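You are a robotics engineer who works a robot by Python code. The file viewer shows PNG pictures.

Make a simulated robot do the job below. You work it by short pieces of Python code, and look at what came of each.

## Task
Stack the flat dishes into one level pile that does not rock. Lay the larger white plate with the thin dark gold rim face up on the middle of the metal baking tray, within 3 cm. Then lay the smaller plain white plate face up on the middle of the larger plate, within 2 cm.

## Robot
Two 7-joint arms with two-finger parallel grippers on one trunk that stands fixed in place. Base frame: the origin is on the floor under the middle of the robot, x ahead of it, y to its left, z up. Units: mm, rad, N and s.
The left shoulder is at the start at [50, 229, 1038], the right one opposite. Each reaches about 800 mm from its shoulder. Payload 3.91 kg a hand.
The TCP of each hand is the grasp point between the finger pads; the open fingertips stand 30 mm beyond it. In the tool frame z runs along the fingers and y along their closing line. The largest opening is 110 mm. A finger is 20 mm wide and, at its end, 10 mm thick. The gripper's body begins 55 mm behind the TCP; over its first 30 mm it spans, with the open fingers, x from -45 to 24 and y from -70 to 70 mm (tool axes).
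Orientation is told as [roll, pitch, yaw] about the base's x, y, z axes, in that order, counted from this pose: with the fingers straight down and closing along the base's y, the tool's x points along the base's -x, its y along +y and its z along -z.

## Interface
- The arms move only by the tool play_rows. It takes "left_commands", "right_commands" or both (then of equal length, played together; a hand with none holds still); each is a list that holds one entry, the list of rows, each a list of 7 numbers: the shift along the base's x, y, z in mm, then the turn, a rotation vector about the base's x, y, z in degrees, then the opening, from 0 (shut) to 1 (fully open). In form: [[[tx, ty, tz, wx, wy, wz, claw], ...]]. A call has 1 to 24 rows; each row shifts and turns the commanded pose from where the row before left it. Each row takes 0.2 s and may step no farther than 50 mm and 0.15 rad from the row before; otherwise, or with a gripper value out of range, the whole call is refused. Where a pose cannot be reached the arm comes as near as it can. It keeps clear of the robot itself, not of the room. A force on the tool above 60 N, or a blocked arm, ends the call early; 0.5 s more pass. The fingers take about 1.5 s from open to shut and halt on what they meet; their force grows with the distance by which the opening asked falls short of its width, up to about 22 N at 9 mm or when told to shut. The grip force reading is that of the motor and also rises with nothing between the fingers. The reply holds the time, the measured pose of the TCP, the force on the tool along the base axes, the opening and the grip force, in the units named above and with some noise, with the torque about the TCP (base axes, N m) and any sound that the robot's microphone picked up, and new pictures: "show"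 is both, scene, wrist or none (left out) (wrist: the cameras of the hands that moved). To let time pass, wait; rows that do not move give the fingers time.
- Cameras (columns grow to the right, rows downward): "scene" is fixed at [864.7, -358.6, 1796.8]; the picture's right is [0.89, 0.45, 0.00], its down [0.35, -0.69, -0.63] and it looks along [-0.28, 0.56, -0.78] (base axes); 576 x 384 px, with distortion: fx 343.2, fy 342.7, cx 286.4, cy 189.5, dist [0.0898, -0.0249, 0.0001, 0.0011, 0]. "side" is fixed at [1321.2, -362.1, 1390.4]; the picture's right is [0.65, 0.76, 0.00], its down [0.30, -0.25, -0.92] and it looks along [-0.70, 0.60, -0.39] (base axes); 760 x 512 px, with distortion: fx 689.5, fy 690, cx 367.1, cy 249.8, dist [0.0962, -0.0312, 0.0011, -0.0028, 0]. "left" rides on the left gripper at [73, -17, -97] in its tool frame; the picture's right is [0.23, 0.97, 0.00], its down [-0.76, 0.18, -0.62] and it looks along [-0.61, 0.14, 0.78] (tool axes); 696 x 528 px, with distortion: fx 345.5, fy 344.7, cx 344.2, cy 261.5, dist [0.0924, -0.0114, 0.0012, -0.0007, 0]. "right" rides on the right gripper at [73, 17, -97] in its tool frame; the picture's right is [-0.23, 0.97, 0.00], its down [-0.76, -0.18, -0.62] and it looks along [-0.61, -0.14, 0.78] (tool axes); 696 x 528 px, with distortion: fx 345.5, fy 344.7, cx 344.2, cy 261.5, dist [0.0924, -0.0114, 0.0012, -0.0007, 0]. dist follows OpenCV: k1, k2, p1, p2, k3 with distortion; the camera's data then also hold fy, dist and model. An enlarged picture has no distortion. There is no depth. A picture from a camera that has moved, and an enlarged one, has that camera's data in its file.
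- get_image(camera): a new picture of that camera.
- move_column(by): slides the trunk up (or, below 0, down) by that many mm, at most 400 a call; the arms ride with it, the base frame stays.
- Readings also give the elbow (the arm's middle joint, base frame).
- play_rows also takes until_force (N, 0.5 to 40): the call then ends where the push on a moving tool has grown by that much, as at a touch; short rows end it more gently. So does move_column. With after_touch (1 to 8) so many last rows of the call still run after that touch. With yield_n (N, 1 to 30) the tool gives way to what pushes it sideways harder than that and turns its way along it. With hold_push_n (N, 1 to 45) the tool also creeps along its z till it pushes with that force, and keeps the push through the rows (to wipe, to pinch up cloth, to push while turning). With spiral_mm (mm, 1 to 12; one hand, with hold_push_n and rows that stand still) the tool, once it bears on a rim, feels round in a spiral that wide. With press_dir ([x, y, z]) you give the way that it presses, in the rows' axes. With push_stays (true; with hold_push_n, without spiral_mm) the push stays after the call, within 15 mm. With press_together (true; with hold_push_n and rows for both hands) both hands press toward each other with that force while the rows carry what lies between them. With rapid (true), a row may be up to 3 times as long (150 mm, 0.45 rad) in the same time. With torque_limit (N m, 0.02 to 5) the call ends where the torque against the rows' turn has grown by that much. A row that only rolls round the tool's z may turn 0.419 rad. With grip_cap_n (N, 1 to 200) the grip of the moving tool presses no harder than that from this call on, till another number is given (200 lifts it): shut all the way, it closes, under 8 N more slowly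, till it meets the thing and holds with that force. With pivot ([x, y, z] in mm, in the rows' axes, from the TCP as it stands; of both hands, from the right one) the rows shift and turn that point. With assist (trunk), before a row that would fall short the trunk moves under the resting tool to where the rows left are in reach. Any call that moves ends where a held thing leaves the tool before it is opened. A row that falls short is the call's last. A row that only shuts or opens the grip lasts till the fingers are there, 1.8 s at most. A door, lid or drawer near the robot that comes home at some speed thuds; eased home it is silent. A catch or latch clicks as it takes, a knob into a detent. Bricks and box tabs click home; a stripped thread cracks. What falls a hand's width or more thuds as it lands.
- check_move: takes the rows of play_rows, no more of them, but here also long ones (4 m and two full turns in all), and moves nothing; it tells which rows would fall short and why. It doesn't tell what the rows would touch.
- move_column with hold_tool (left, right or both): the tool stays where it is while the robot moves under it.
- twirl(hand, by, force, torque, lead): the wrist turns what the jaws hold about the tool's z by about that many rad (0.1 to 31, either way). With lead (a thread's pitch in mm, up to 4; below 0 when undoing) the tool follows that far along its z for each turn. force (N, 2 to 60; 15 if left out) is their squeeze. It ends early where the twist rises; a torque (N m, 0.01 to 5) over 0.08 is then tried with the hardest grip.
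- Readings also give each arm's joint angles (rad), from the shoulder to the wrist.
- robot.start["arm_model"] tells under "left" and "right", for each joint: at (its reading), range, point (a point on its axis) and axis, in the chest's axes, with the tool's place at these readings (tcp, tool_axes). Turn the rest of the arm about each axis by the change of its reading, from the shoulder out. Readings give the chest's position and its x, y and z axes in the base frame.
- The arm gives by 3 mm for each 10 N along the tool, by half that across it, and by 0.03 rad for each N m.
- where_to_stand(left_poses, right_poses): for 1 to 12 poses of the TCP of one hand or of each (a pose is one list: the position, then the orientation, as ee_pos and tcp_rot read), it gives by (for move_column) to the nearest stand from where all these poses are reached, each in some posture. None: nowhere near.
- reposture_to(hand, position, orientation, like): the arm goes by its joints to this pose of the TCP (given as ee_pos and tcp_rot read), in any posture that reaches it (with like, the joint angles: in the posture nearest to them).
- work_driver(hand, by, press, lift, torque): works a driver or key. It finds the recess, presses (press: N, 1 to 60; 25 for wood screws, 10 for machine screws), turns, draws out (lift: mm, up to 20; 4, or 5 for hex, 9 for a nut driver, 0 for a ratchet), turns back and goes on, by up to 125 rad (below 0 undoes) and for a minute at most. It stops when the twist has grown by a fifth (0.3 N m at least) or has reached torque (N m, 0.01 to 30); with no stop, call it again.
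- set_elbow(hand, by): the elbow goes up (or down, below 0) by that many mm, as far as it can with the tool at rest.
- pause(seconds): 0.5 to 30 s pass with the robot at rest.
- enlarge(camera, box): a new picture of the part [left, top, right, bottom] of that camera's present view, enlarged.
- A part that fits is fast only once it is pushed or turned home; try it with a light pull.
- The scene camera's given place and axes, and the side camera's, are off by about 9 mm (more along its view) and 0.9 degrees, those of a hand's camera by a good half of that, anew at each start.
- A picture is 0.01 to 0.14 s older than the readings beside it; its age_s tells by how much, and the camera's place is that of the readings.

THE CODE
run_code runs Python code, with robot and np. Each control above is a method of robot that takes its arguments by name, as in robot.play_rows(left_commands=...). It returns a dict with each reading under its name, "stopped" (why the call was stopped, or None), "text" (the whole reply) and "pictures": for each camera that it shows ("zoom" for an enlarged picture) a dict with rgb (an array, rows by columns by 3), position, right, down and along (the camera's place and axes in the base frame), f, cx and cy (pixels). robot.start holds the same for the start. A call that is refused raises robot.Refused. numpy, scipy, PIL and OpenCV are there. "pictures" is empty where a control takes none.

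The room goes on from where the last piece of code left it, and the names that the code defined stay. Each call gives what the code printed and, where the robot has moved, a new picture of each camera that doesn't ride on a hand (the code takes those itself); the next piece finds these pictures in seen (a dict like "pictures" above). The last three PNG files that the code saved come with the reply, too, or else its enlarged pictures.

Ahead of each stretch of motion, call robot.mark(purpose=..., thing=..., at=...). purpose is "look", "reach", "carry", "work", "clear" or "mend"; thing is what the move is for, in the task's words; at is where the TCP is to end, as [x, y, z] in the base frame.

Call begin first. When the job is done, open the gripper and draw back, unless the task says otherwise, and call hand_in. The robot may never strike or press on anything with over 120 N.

Request:
begin()

```text
The code runs in /workdir/runs/start0.
t: 0.0
left_ee_pos: [403.4, 438.2, 1151.5]
left_tcp_rot: [0.0, 0.0, 0.0]
left_force: [-0.9, 0.1, 0.4]
left_ft_torque: [-0.03, 0.0, 0.02]
left_gripper_width: 109.9
left_grip_force: 0.0
left_joint angles: [-0.267, 2.283, 0.538, 1.297, 2.21, -1.888, 0.124]
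left_elbow: [120.1, 456.8, 1235.6]
right_ee_pos: [408.3, 77.1, 1118.0]
right_tcp_rot: [0.002, 0.0, 0.001]
right_force: [-0.4, 0.1, -0.5]
right_ft_torque: [0.0, -0.02, -0.01]
right_gripper_width: 109.8
right_grip_force: 0.0
right_joint angles: [2.032, -0.096, -1.265, 1.08, -1.257, 1.993, -1.824]
right_elbow: [320.0, -182.1, 1179.1]
trunk travel left (down, up): [-258.0, 245.0]
chest position: [-0.8, -0.5, 1038.0]
chest axes: [[1.0, 0.0002, 0.0], [-0.0002, 1.0, 0.0], [0.0, 0.0, 1.0]]
at 0 s; pictures: scene, side
```

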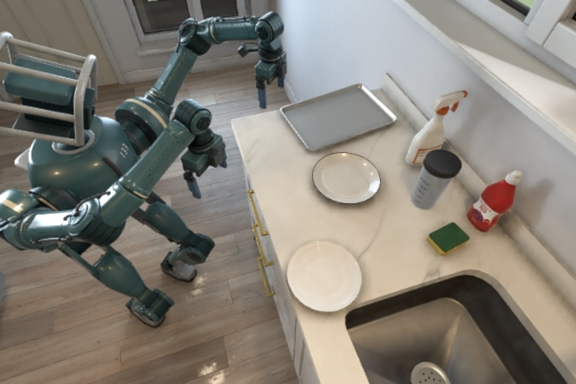

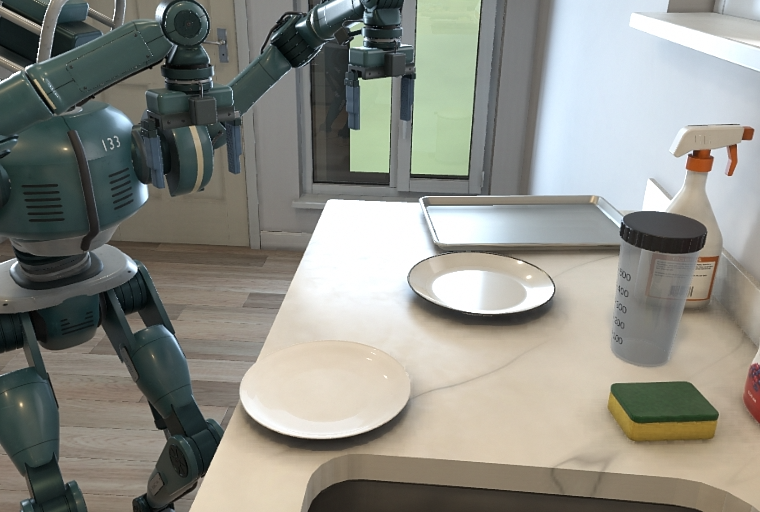

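```python
import numpy as np, cv2
from PIL import Image
print(robot.start.keys())
print(robot.start['arm_model'])
for k,v in robot.start['pictures'].items(): print(k,{a:b for a,b in v.items() if a!='rgb'})
z1=robot.enlarge(camera='scene',box=[260,60,420,220])
z2=robot.enlarge(camera='scene',box=[265,220,385,330])
z3=robot.enlarge(camera='side',box=[390,175,650,335])
for z in (z1,z2,z3):
    print(z['text']); print({a:(b if a!='rgb' else b.shape) for a,b in z['pictures']['zoom'].items()})
```

```text
dict_keys(['stopped', 'text', 't', 'left_ee_pos', 'left_tcp_rot', 'left_force', 'left_ft_torque', 'left_gripper_width', 'left_grip_force', 'left_joint angles', 'left_elbow', 'right_ee_pos', 'right_tcp_rot', 'right_force', 'right_ft_torque', 'right_gripper_width', 'right_grip_force', 'right_joint angles', 'right_elbow', 'trunk travel left (down, up)', 'chest position', 'chest axes', 'pictures', 'arm_model'])
{'left': {'at': [-0.26686, 2.28202, 0.53739, 1.29678, 2.20906, -1.8881, 0.12427], 'range': [[-1.15192, 2.96706], [-0.40143, 2.56563], [-2.56563, 2.56563], [0.03491, 2.51327], [-2.86234, 2.86234], [-2.00713, 2.00713], [-3.00197, 3.00197]], 'point': [[50.0, 164.6, 0.0], [50.0, 229.0, 0.0], [66.0, 299.4, 58.6], [122.0, 457.1, 198.2], [210.8, 462.3, 239.5], [403.1, 438.6, 303.2], [403.1, 438.6, 248.2]], 'axis': [[0.0, -1.0, 0.0], [0.9646, 0.0, -0.2637], [-0.1721, -0.7575, -0.6297], [0.3222, 0.5608, -0.7627], [-0.9427, 0.1166, -0.3125], [-0.1227, -0.9924, -0.0004], [-0.0005, -0.0003, 1.0]], 'slides': [False, False, False, False, False, False, False], 'tcp': [403.2, 438.6, 113.2], 'tool_axes': [[-1.0, -0.0013, -0.0005], [-0.0013, 1.0, 0.0003], [0.0005, 0.0003, -1.0]]}, 'right': {'at': [2.03087, -0.09582, -1.26484, 1.08088, -1.25646, 1.99264, -1.82474], 'range': [[-1.15192, 2.96706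], [-0.40143, 2.56563], [-2.56563, 2.56563], [0.03491, 2.51327], [-2.86234, 2.86234], [-2.00713, 2.00713], [-3.00197, 3.00197]], 'point': [[50.0, -164.6, 0.0], [50.0, -229.0, 0.0], [132.9, -220.1, 41.1], [322.2, -180.3, 141.6], [362.0, -102.9, 186.6], [408.8, 77.2, 270.4], [408.8, 77.2, 215.4]], 'axis': [[0.0, -1.0, 0.0], [0.444, 0.0, -0.896], [0.8919, 0.0957, 0.442], [-0.3976, -0.2998, 0.8672], [0.2296, 0.8826, 0.4104], [-0.9678, 0.2518, -0.0001], [0.0004, 0.001, -1.0]], 'slides': [False, False, False, False, False, False, False], 'tcp': [408.9, 77.4, 80.4], 'tool_axes': [[-1.0, 0.0006, -0.0004], [0.0006, 1.0, 0.001], [0.0004, 0.001, -1.0]]}}
scene {'position': array([ 864.7, -358.6, 1796.8]), 'right': array([0.8913, 0.4535, 0.    ]), 'down': array([ 0.3536, -0.6949, -0.6262]), 'along': array([-0.2839,  0.5581, -0.7797]), 'f': 343.2, 'cx': 286.4, 'cy': 189.5, 'fy': 342.7, 'dist': array([ 0.0898, -0.0249,  0.0001,  0.0011,  0.    ]), 'model': 'radial', 'age_s': 0.089}
right {'position': array([ 334.3,   95.1, 1215.4]), 'right': array([2.281e-01, 9.737e-01, 7.000e-04]), 'down': array([ 0.7611, -0.1788,  0.6234]), 'along': array([ 0.6071, -0.1417, -0.7819]), 'f': 345.5, 'cx': 344.2, 'cy': 261.5, 'fy': 344.7, 'dist': array([ 0.0924, -0.0114,  0.0012, -0.0007,  0.    ]), 'model': 'radial', 'age_s': 0.04}
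left {'position': array([ 330.6,  422.5, 1247.5]), 'right': array([-2.294e-01,  9.733e-01, -5.000e-04]), 'down': array([0.7612, 0.1798, 0.6231]), 'along': array([ 0.6065,  0.1425, -0.7822]), 'f': 345.5, 'cx': 344.2, 'cy': 261.5, 'fy': 344.7, 'dist': array([ 0.0924, -0.0114,  0.0012, -0.0007,  0.    ]), 'model': 'radial', 'age_s': 0.02}
side {'position': array([1321.2, -362.1, 1390.4]), 'right': array([0.6474, 0.7622, 0.    ]), 'down': array([ 0.2997, -0.2545, -0.9195]), 'along': array([-0.7008,  0.5953, -0.3932]), 'f': 689.5, 'cx': 367.1, 'cy': 249.8, 'fy': 690.0, 'dist': array([ 0.0962, -0.0312,  0.0011, -0.0028,  0.    ]), 'model': 'radial', 'age_s': 0.085}
2.42 times; it has an f, cx and cy of its own
{'position': array([ 864.7, -358.6, 1796.8]), 'right': array([0.8913, 0.4535, 0.    ]), 'down': array([ 0.3536, -0.6949, -0.6262]), 'along': array([-0.2839,  0.5581, -0.7797]), 'f': 830.6, 'cx': 160.4, 'cy': 310.0, 'age_s': 0.089, 'rgb': (384, 576, 3)}
3.54 times; it has an f, cx and cy of its own
{'position': array([ 864.7, -358.6, 1796.8]), 'right': array([0.8913, 0.4535, 0.    ]), 'down': array([ 0.3536, -0.6949, -0.6262]), 'along': array([-0.2839,  0.5581, -0.7797]), 'f': 1215.3, 'cx': 152.8, 'cy': -107.4, 'age_s': 0.089, 'rgb': (384, 576, 3)}
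2.96 times; it has an f, cx and cy of its own
{'position': array([1321.2, -362.1, 1390.4]), 'right': array([0.6474, 0.7622, 0.    ]), 'down': array([ 0.2997, -0.2545, -0.9195]), 'along': array([-0.7008,  0.5953, -0.3932]), 'f': 2040.9, 'cx': -68.0, 'cy': 240.1, 'age_s': 0.085, 'rgb': (511, 760, 3)}
at 0 s; pictures: 002_zoom.png, 003_zoom.png, 004_zoom.png
```

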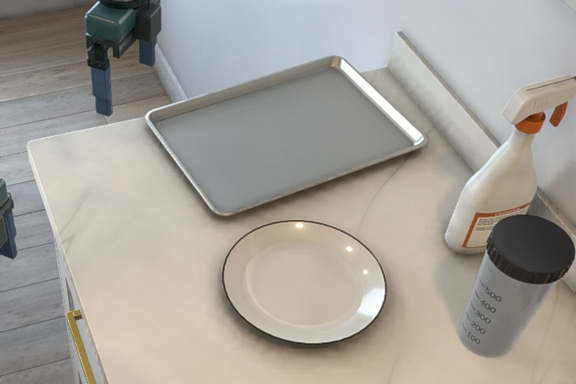

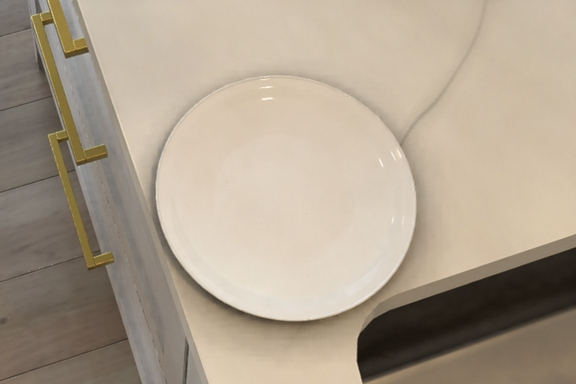

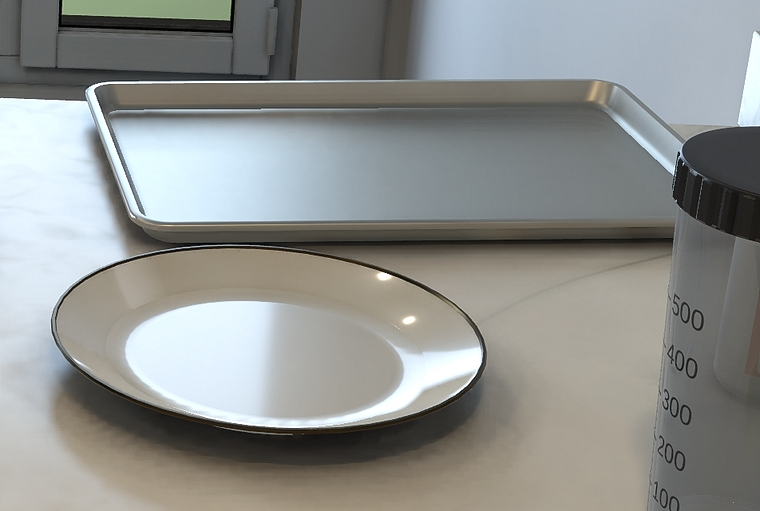

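```python
P0=robot.start['pictures']
Image.fromarray(P0['left']['rgb']).save('l0.png')
Image.fromarray(P0['right']['rgb']).save('r0.png')
z4=robot.enlarge(camera='side',box=[220,315,430,460])
Image.fromarray(z4['pictures']['zoom']['rgb']).save('z4.png')
```

```text
at 0 s; pictures: l0.png, r0.png, z4.png
```

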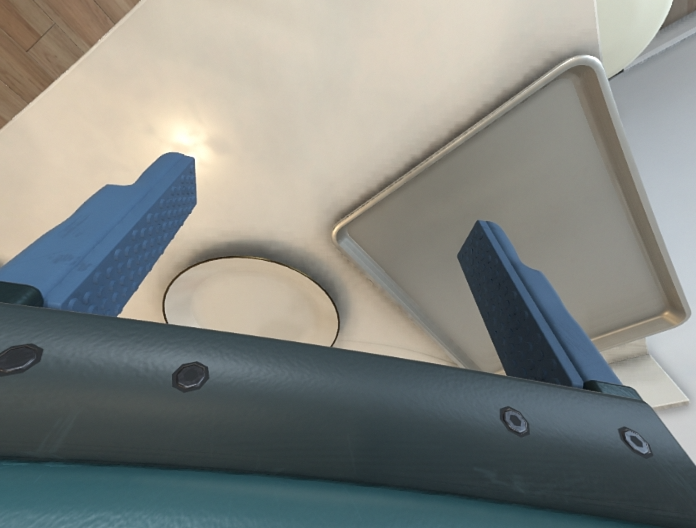

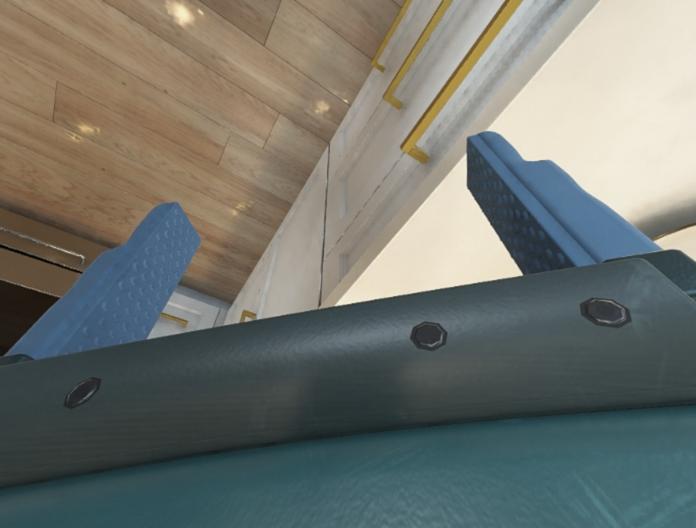

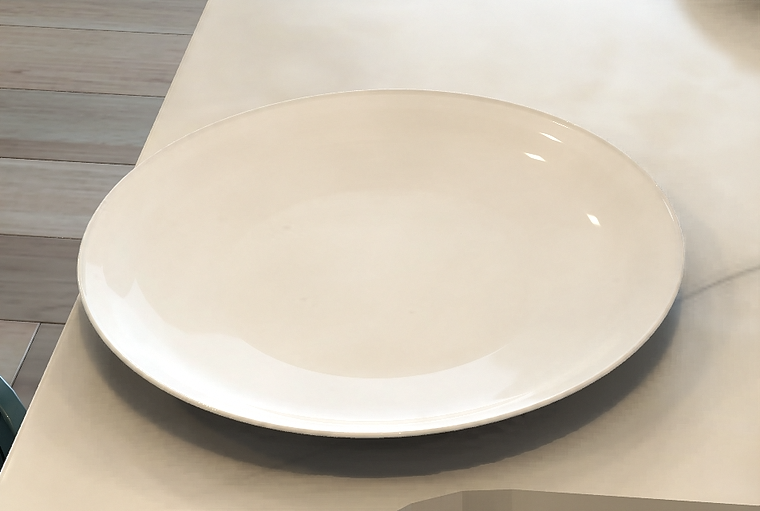

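```python
from scipy.spatial.transform import Rotation as Rot
from scipy.optimize import least_squares
def camR(c): return np.array([c['right'],c['down'],c['along']],float)
def Kd(c):
    return np.array([[c['f'],0,c['cx']],[0,c.get('fy',c['f']),c['cy']],[0,0,1.]]), np.array(c.get('dist',np.zeros(5)),float)
def ray(c,uv):
    K,d=Kd(c); uv=np.array(uv,float).reshape(-1,1,2)
    n=cv2.undistortPoints(uv,K,d).reshape(-1,2)
    r=np.c_[n,np.ones(len(n))]@camR(c)
    return r/np.linalg.norm(r,axis=1)[:,None]
def proj(c,P):
    K,d=Kd(c); P=np.array(P,float).reshape(-1,3)
    q=(P-c['position'])@camR(c).T
    return cv2.projectPoints(q,np.zeros(3),np.zeros(3),K,d)[0].reshape(-1,2)
def onz(c,uv,z):
    r=ray(c,uv); t=(z-c['position'][2])/r[:,2]
    return c['position']+r*t[:,None]
def tri(obs):
    A=np.zeros((3,3));b=np.zeros(3)
    for c,uv in obs:
        r=ray(c,uv)[0];M=np.eye(3)-np.outer(r,r);A+=M;b+=M@c['position']
    p=np.linalg.solve(A,b)
    return p,[np.linalg.norm(np.cross(p-c['position'],ray(c,uv)[0])) for c,uv in obs]
np.set_printoptions(precision=2,suppress=True)
Z1,Z2,Z3,Z4=[z['pictures']['zoom'] for z in (z1,z2,z3,z4)]
print('counter corner',tri([(Z1,(28,142)),(P0['side'],(328,199.5))]))
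print('tray corners',tri([(Z1,(146,114)),(Z3,(88,86))]),tri([(Z1,(220,215)),(Z3,(137,223)),(P0['left'],(333,232))]),tri([(Z1,(338,56)),(Z3,(610,81)),(P0['left'],(690,318))]))
za=robot.enlarge(camera='side',box=[120,110,270,210])['pictures']['zoom']
zb=robot.enlarge(camera='side',box=[315,45,455,140])['pictures']['zoom']
zc=robot.enlarge(camera='scene',box=[160,50,310,210])['pictures']['zoom']
R0=np.diag([-1,1,-1.])
def toolR(rpy): return Rot.from_euler('xyz',rpy).as_matrix()@R0
def tips(r,h):
    p=np.array(r[h+'_ee_pos']);R=toolR(r[h+'_tcp_rot']);w=r[h+'_gripper_width']/2
    pts=[[x,s*y,30] for s in(-1,1) for x,y in ((-10,w),(10,w),(10,w+10),(-10,w+10))]
    return p+np.array(pts)@R.T
def draw(c,pts,name,scale=1,r=2):
    im=c['rgb'].copy()
    if scale!=1: im=cv2.resize(im,None,fx=scale,fy=scale,interpolation=cv2.INTER_CUBIC)
    if len(pts):
      for u in proj(c,pts):
        u=(u+.5)*scale-.5
        if abs(u).max()<1e4: cv2.circle(im,(int(round(u[0])),int(round(u[1]))),r,(255,0,0),-1)
    Image.fromarray(im).save(name)
T=np.r_[tips(robot.start,'left'),tips(robot.start,'right')]
draw(za,T,'a.png');draw(zb,T,'b.png');draw(zc,T,'c.png',2)
```

```text
counter corner (array([182.98, 496.27, 902.12]), [np.float64(2.644757037440025), np.float64(2.6447570374399176)])
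tray corners (array([330.39, 631.83, 915.68]), [np.float64(4.130799830462741), np.float64(4.130799830462841)]) (array([543.96, 461.21, 923.5 ]), [np.float64(4.914172804800427), np.float64(3.527290636252893), np.float64(1.6607835640164164)]) (array([567.07, 928.33, 920.28]), [np.float64(3.673329046122466), np.float64(7.252208846115097), np.float64(4.554525747500157)])
at 0 s; pictures: a.png, b.png, c.png
```

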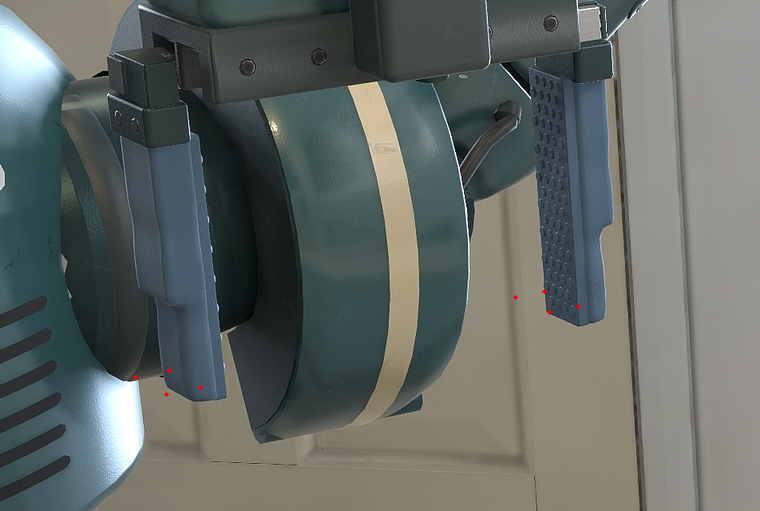

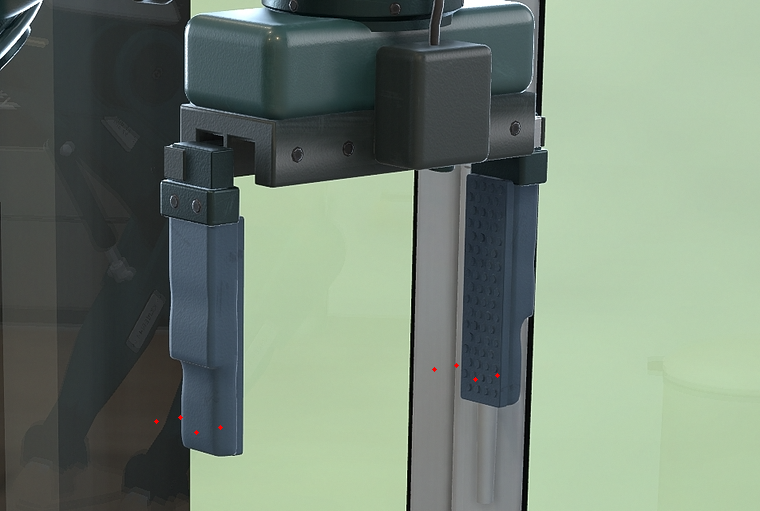

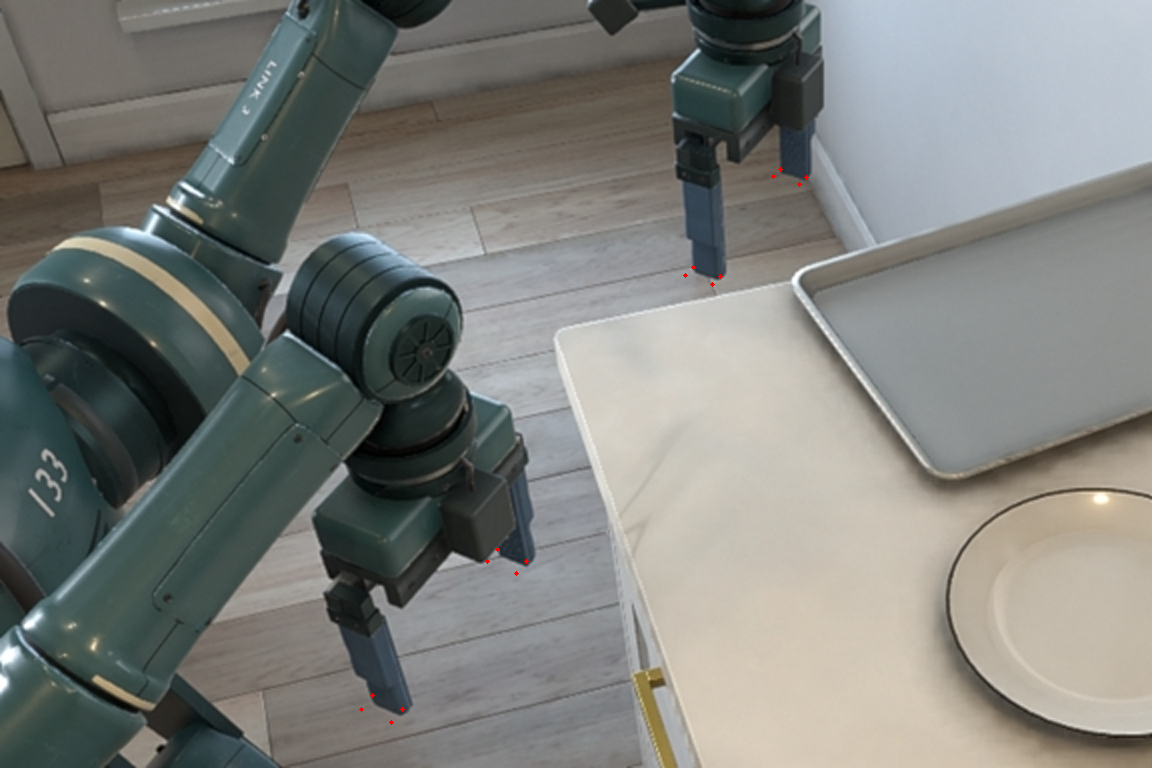

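```python
from scipy.ndimage import map_coordinates, gaussian_filter
def trace(c,seed,mode,half=6,n=120,arc=None):
    e=cv2.fitEllipse(np.array(seed,np.float32))
    (cx,cy),(a,b),ang=e; a/=2;b/=2;ang=np.radians(ang)
    g=gaussian_filter(c['rgb'].astype(float).mean(2),0.7)
    out=[]
    Rm=np.array([[np.cos(ang),-np.sin(ang)],[np.sin(ang),np.cos(ang)]])
    for t in np.linspace(0,2*np.pi,n,endpoint=False):
        p=np.array([cx,cy])+Rm@[a*np.cos(t),b*np.sin(t)]
        if arc is not None and not arc(p): continue
        nn=Rm@[np.cos(t)/a,np.sin(t)/b];nn/=np.linalg.norm(nn)
        s=np.arange(-half,half,.1);q=p+s[:,None]*nn
        v=map_coordinates(g,[q[:,1],q[:,0]],order=3,mode='nearest')
        k=np.argmin(v) if mode=='dark' else np.argmax(abs(np.gradient(v)))
        out.append(q[k])
    return np.array(out)
def show(c,uv,name,scale=2):
    im=cv2.resize(c['rgb'],None,fx=scale,fy=scale,interpolation=cv2.INTER_CUBIC)
    for u in uv:
        u=(np.array(u)+.5)*scale-.5; cv2.circle(im,(int(round(u[0])),int(round(u[1]))),1,(255,0,0),-1)
    Image.fromarray(im).save(name)
A1=trace(Z1,[(222,275),(250,232),(300,220),(360,242),(386,290),(360,332),(310,345),(250,325)],'dark',4,60)
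A3=trace(Z3,[(52,325),(100,272),(230,245),(400,277),(485,355),(430,412),(290,431),(130,397)],'dark',5,60)
AL=trace(P0['left'],[(163,305),(180,273),(235,257),(290,268),(325,293),(339,325),(335,343)],'dark',4,60,arc=lambda p:p[1]<318+(p[0]-165)*0.14)
B2=trace(Z2,[(156,190),(185,112),(270,76),(370,112),(416,205),(385,285),(295,321),(195,282)],'edge',4,60)
B4=trace(Z4,[(78,270),(137,167),(250,110),(400,89),(580,130),(685,250),(620,365),(380,437),(170,395)],'edge',5,60)
show(Z3,A3,'a.png');show(Z2,B2,'b.png');show(Z4,B4,'c.png')
def fitc(p):
    A=np.c_[2*p[:,:2],np.ones(len(p))];s=np.linalg.lstsq(A,(p[:,:2]**2).sum(1),rcond=None)[0]
    r=np.sqrt(s[2]+s[0]**2+s[1]**2);return s[:2],round(r,1),round(np.std(np.linalg.norm(p[:,:2]-s[:2],axis=1)),2)
for z in (915,925,935):
    print(z,[fitc(onz(c,u,z)) for c,u in ((Z1,A1),(Z3,A3),(P0['left'],AL),(Z2,B2),(Z4,B4))])
```

```text
915 [(array([697.05, 414.25]), np.float64(114.3), np.float64(0.38)), (array([683.4, 414.5]), np.float64(114.4), np.float64(1.97)), (array([724.55, 384.52]), np.float64(119.2), np.float64(1.03)), (array([769.5 ,  55.24]), np.float64(101.5), np.float64(0.4)), (array([753.62,  54.96]), np.float64(102.0), np.float64(0.58))]
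925 [(array([698.96, 405.49]), np.float64(113.0), np.float64(0.37)), (array([696.82, 398.16]), np.float64(112.0), np.float64(1.93)), (array([712.7 , 385.66]), np.float64(115.6), np.float64(1.0)), (array([770.58,  50.55]), np.float64(100.3), np.float64(0.39)), (array([765.56,  46.18]), np.float64(99.8), np.float64(0.57))]
935 [(array([700.86, 396.72]), np.float64(111.7), np.float64(0.37)), (array([710.23, 381.83]), np.float64(109.6), np.float64(1.89)), (array([700.85, 386.81]), np.float64(112.0), np.float64(0.97)), (array([771.66,  45.86]), np.float64(99.2), np.float64(0.39)), (array([777.5 ,  37.41]), np.float64(97.7), np.float64(0.55))]
at 0 s; pictures: a.png, b.png, c.png
```

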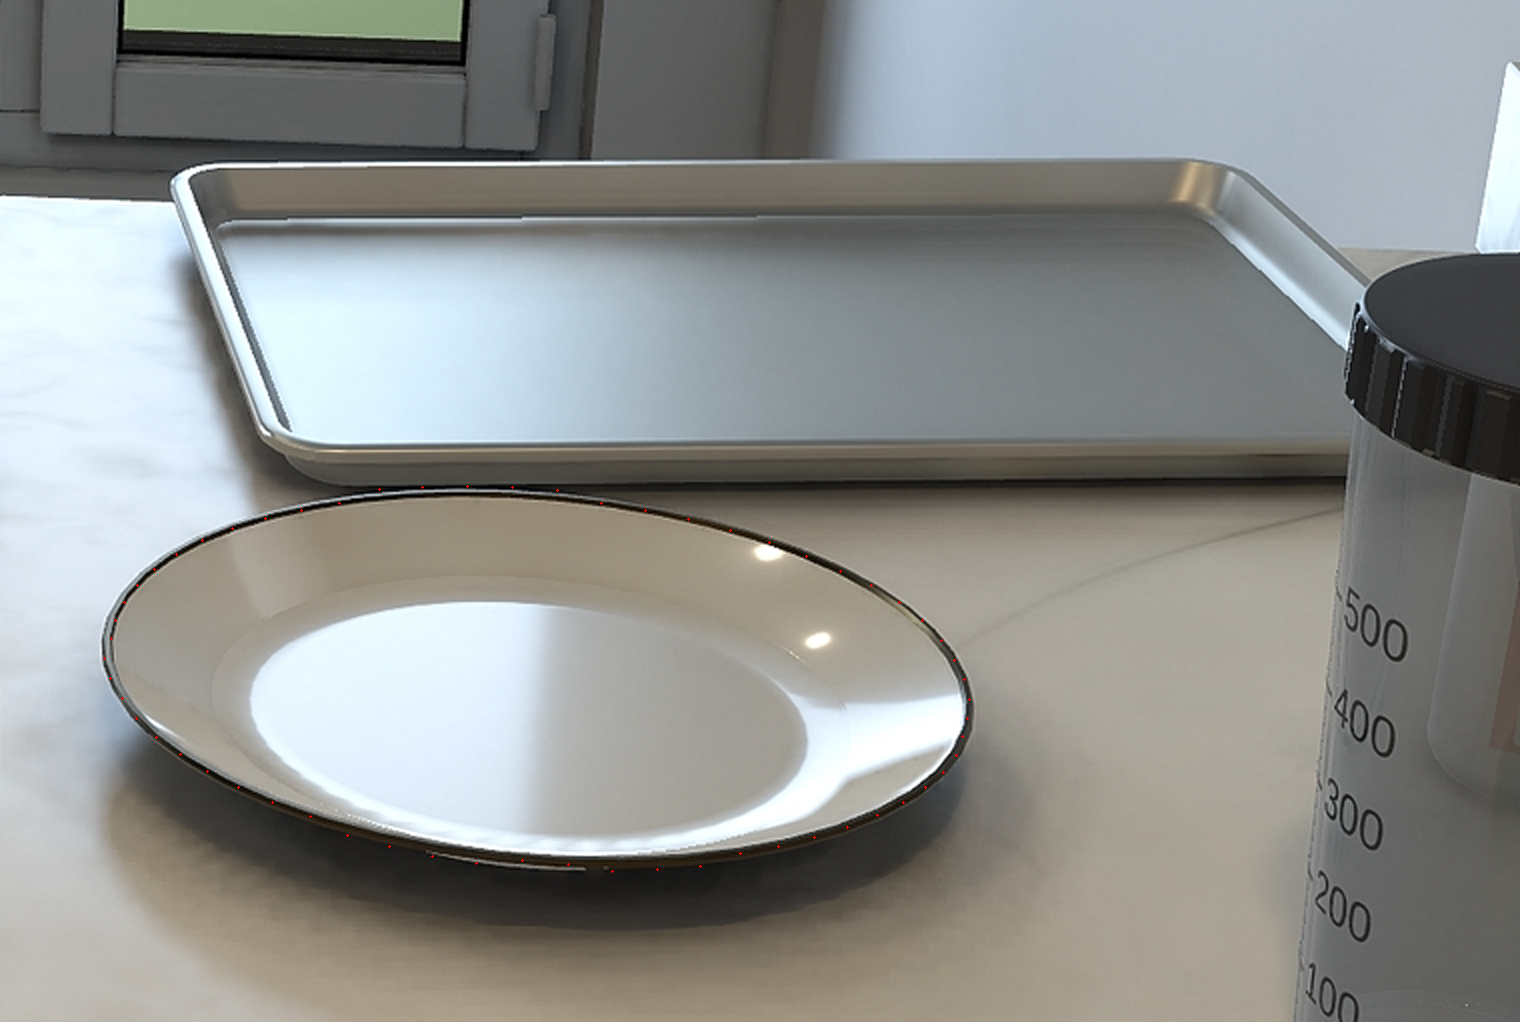

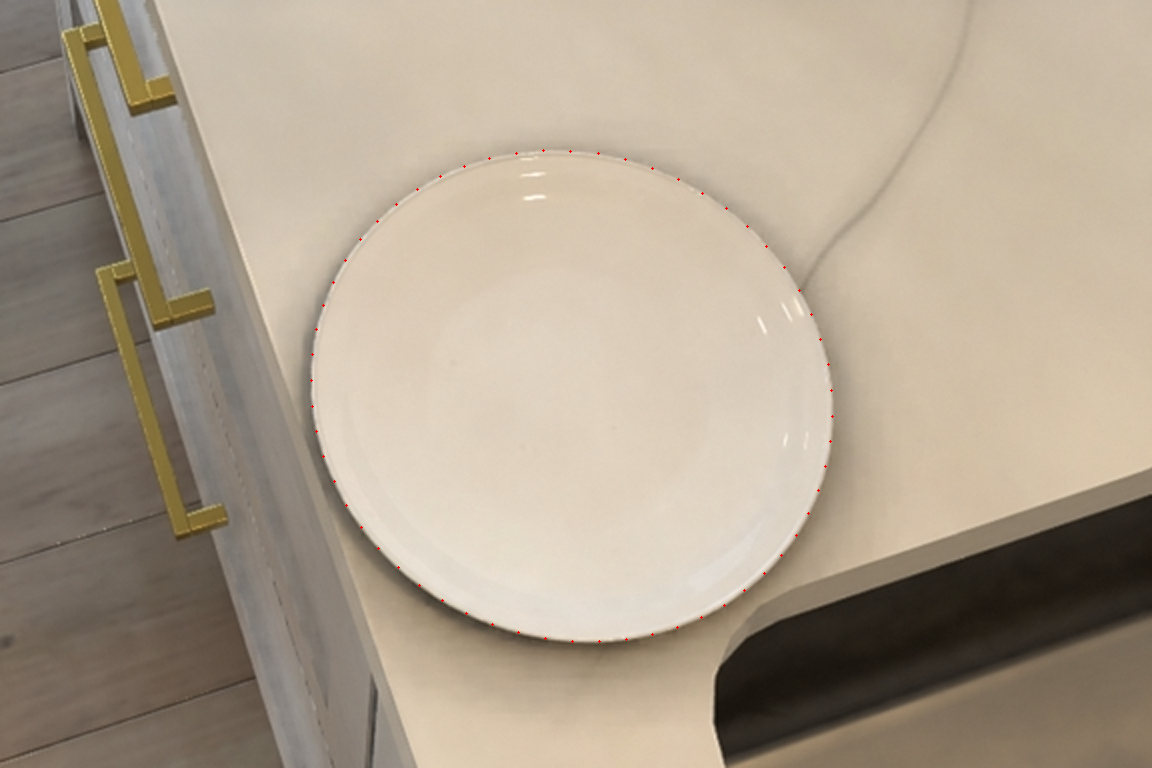

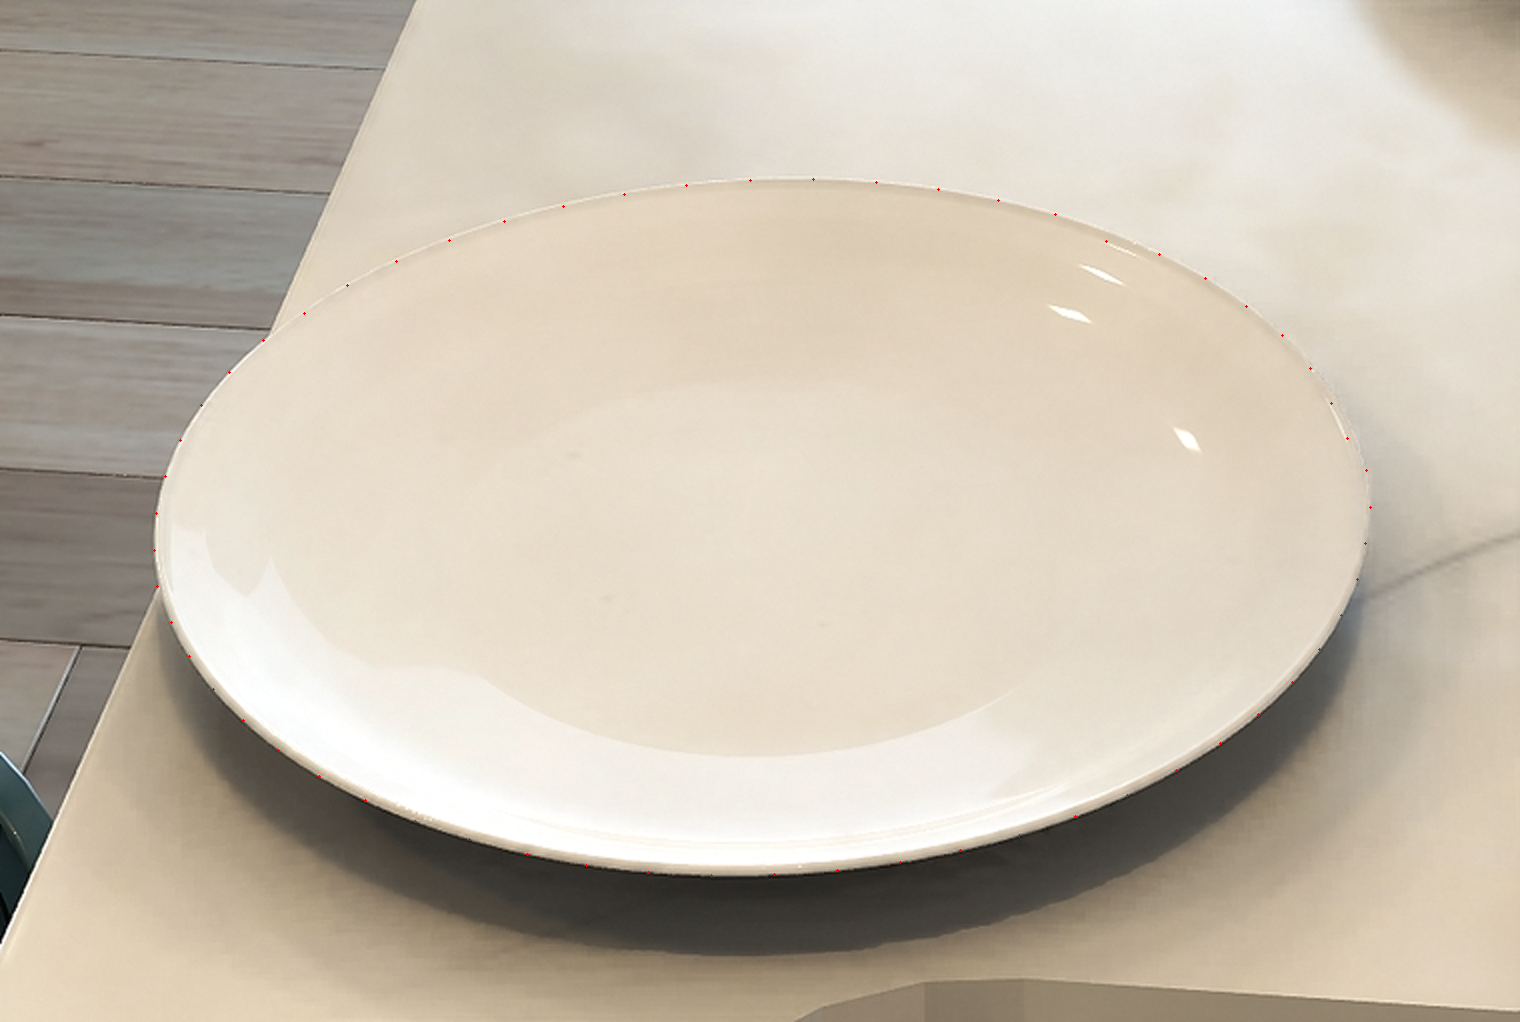

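```python
zd=robot.enlarge(camera='scene',box=[225,55,321,119])['pictures']['zoom']
ze=robot.enlarge(camera='scene',box=[160,142,256,206])['pictures']['zoom']
draw(zd,T,'a.png',2);draw(ze,T,'b.png',2);draw(P0['left'],T[:8],'c.png',2)
print(proj(zd,T[:8])*2,proj(ze,T[8:])*2,proj(P0['left'],T[:8])*2)
```

```text
[[481.68 632.07]
 [414.34 609.98]
 [395.09 631.68]
 [462.68 653.99]
 [678.08 405.34]
 [613.4  385.58]
 [630.45 366.36]
 [694.9  385.93]] [[468.75 668.61]
 [393.42 635.57]
 [365.54 668.17]
 [441.17 701.62]
 [750.4  331.52]
 [678.21 302.58]
 [702.35 274.35]
 [774.27 302.95]] [[407.95 412.8 ]
 [405.21 320.23]
 [346.74 306.83]
 [354.9  402.15]
 [906.98 510.91]
 [947.98 437.42]
 [992.67 446.45]
 [948.24 518.84]]
at 0 s; pictures: a.png, b.png, c.png
```

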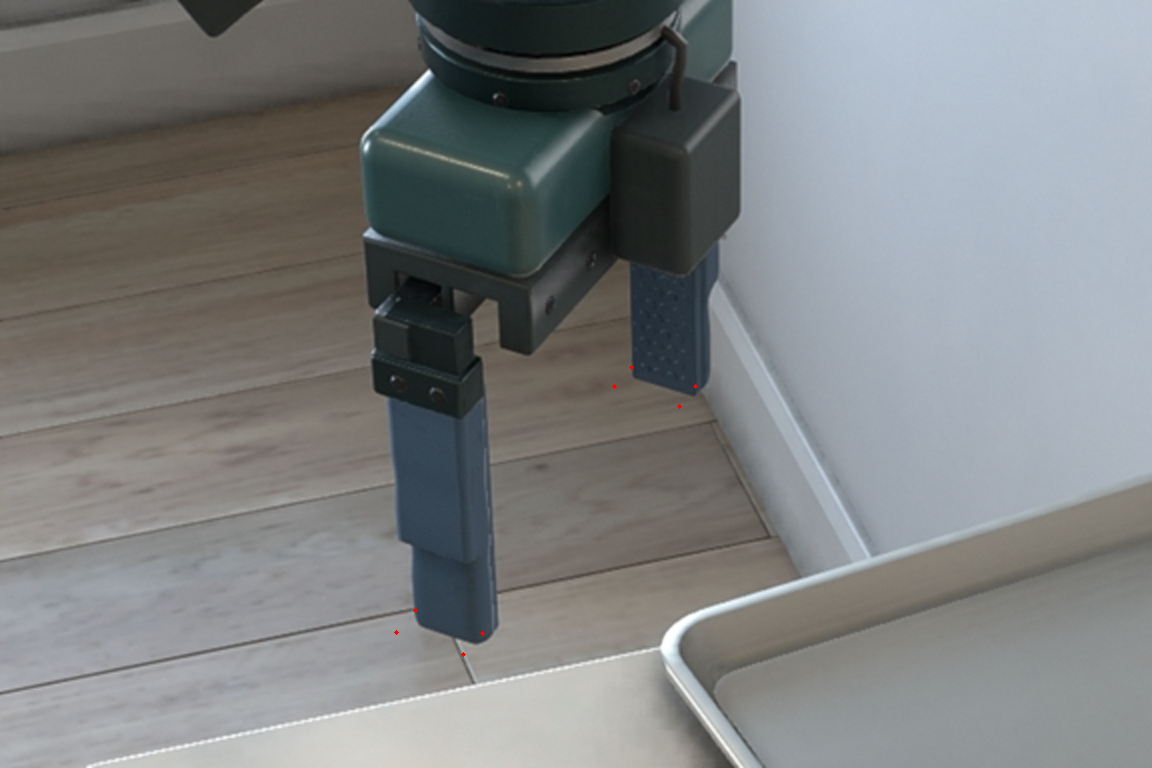

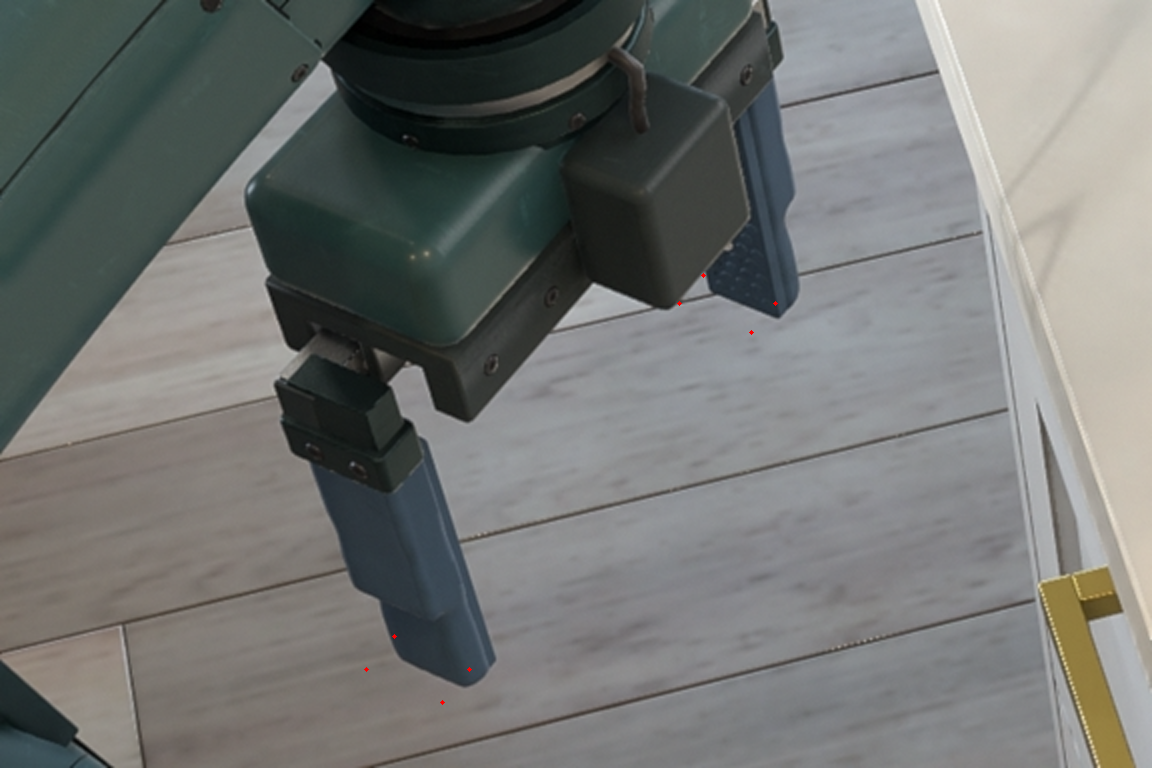

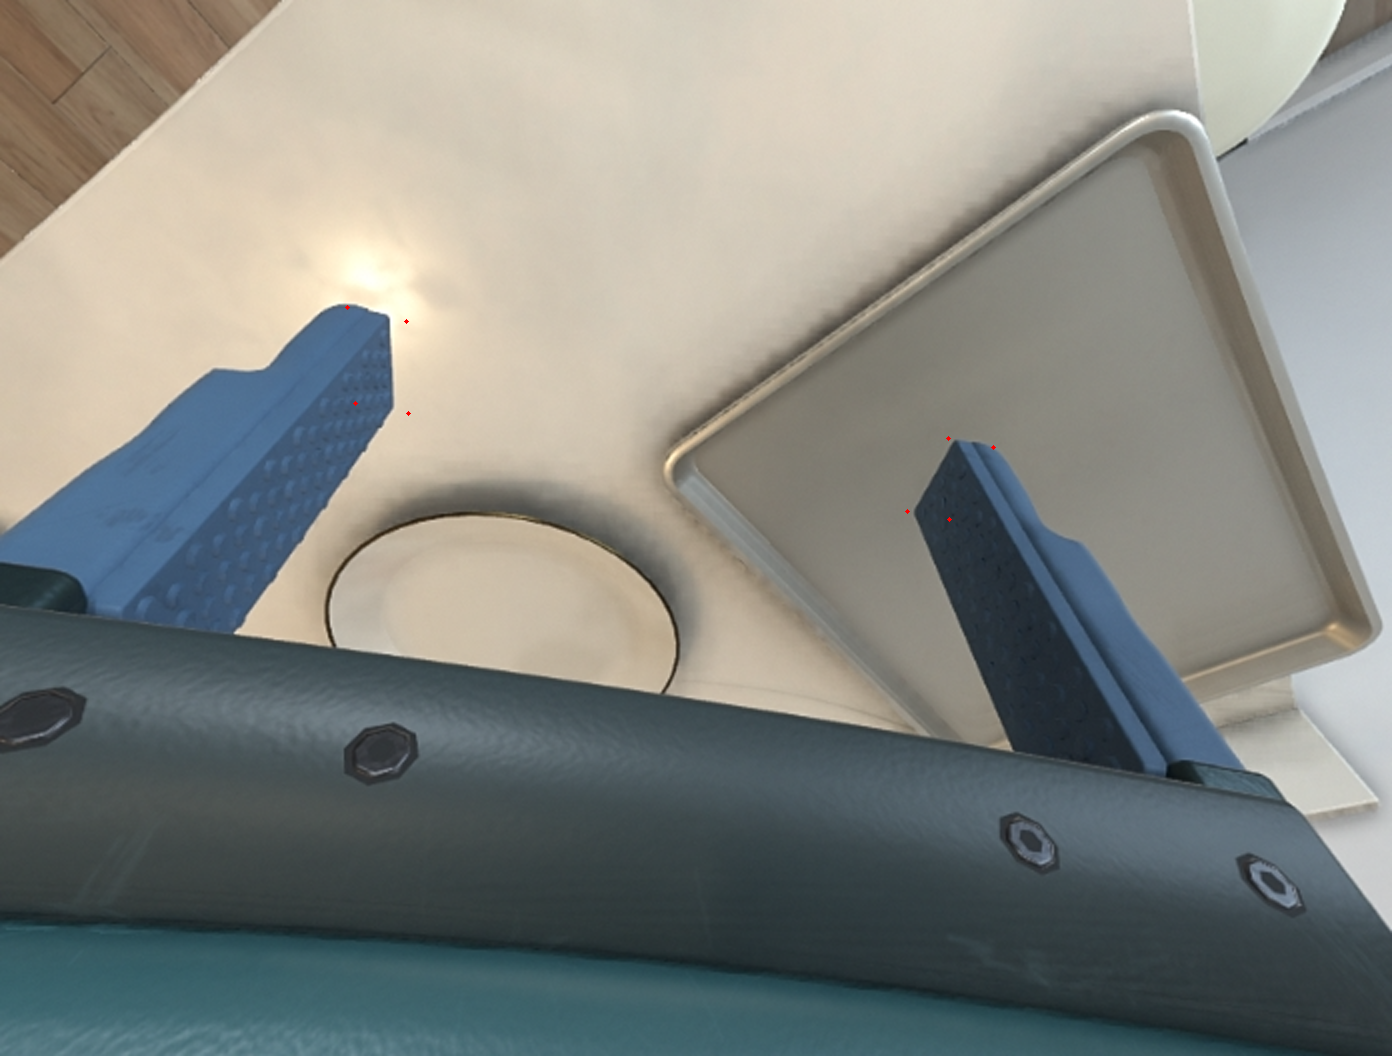

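```python
def traceline(c,a,b,half=3,n=10,sign=0):
    g=gaussian_filter(c['rgb'].astype(float),(0.7,0.7,0))
    a=np.array(a,float);b=np.array(b,float);d=(b-a)/np.linalg.norm(b-a);nn=np.array([-d[1],d[0]])
    out=[]
    for t in np.linspace(0,1,n):
        p=a+t*(b-a);s=np.arange(-half,half,.1)
        v=0
        for o in (-2,-1,0,1,2):
            q=p+o*d+s[:,None]*nn
            v=v+np.array([map_coordinates(g[...,k],[q[:,1],q[:,0]],order=1,mode='nearest') for k in range(3)])
        gr=gaussian_filter(np.gradient(v,axis=1),(0,4))
        m=np.linalg.norm(gr,axis=0) if sign==0 else sign*gr.sum(0)
        out.append(p+s[np.argmax(m)]*nn)
    return np.array(out)
L0=P0['left'];Rr0=P0['right'];S0=P0['side'];C0=P0['scene']
# tray sides: 0 front(short, toward robot),1 right(long, toward plate),2 back,3 left
tray=[('scene',Z1,0,traceline(Z1,(149,126),(208,205),2.5)),('scene',Z1,1,traceline(Z1,(235,214),(415,149),2.5)),('scene',Z1,2,traceline(Z1,(347,61),(422,134),2.5)),('scene',Z1,3,traceline(Z1,(160,107),(325,57),2.5)),
('side',Z3,0,traceline(Z3,(88,103),(127,212),2.5)),('side',Z3,1,traceline(Z3,(180,229),(660,226.5),2.5)),('side',Z3,2,traceline(Z3,(625,88),(680,137),2.5)),('side',Z3,3,traceline(Z3,(120,81),(580,79.5),2.5)),
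('left',L0,0,traceline(L0,(342,220),(560,63),3)),('left',L0,3,traceline(L0,(612,88),(688,302),4))]
front=[('scene',Z1,traceline(Z1,(30,160),(46,208),3)),('scene',Z2,traceline(Z2,(100,70),(150,210),4)),('side',S0,traceline(S0,(322,212),(262,352),3)),('side',S0,traceline(S0,(236,410),(196,503),3)),('left',L0,traceline(L0,(5,126),(135,5),4)),('right',Rr0,traceline(Rr0,(345,296),(460,165),4)),('right',Rr0,traceline(Rr0,(510,108),(595,8),4))]
leftE=[('scene',Z1,traceline(Z1,(40,140),(140,118),3)),('side',S0,traceline(S0,(335,199.5),(415,202),2)),('left',L0,traceline(L0,(595,5),(600,52),3)),('scene',Z1,traceline(Z1,(362,72),(385,67),2,4))]
show(Z1,np.vstack([t[3] for t in tray if t[1] is Z1]+[t[2] for t in front+leftE if t[1] is Z1]+[A1]),'a.png')
show(Z3,np.vstack([t[3] for t in tray if t[1] is Z3]),'b.png')
show(L0,np.vstack([t[3] for t in tray if t[1] is L0]+[t[2] for t in front+leftE if t[1] is L0]+[AL]),'c.png')
```

```text
at 0 s; pictures: a.png, b.png, c.png
```

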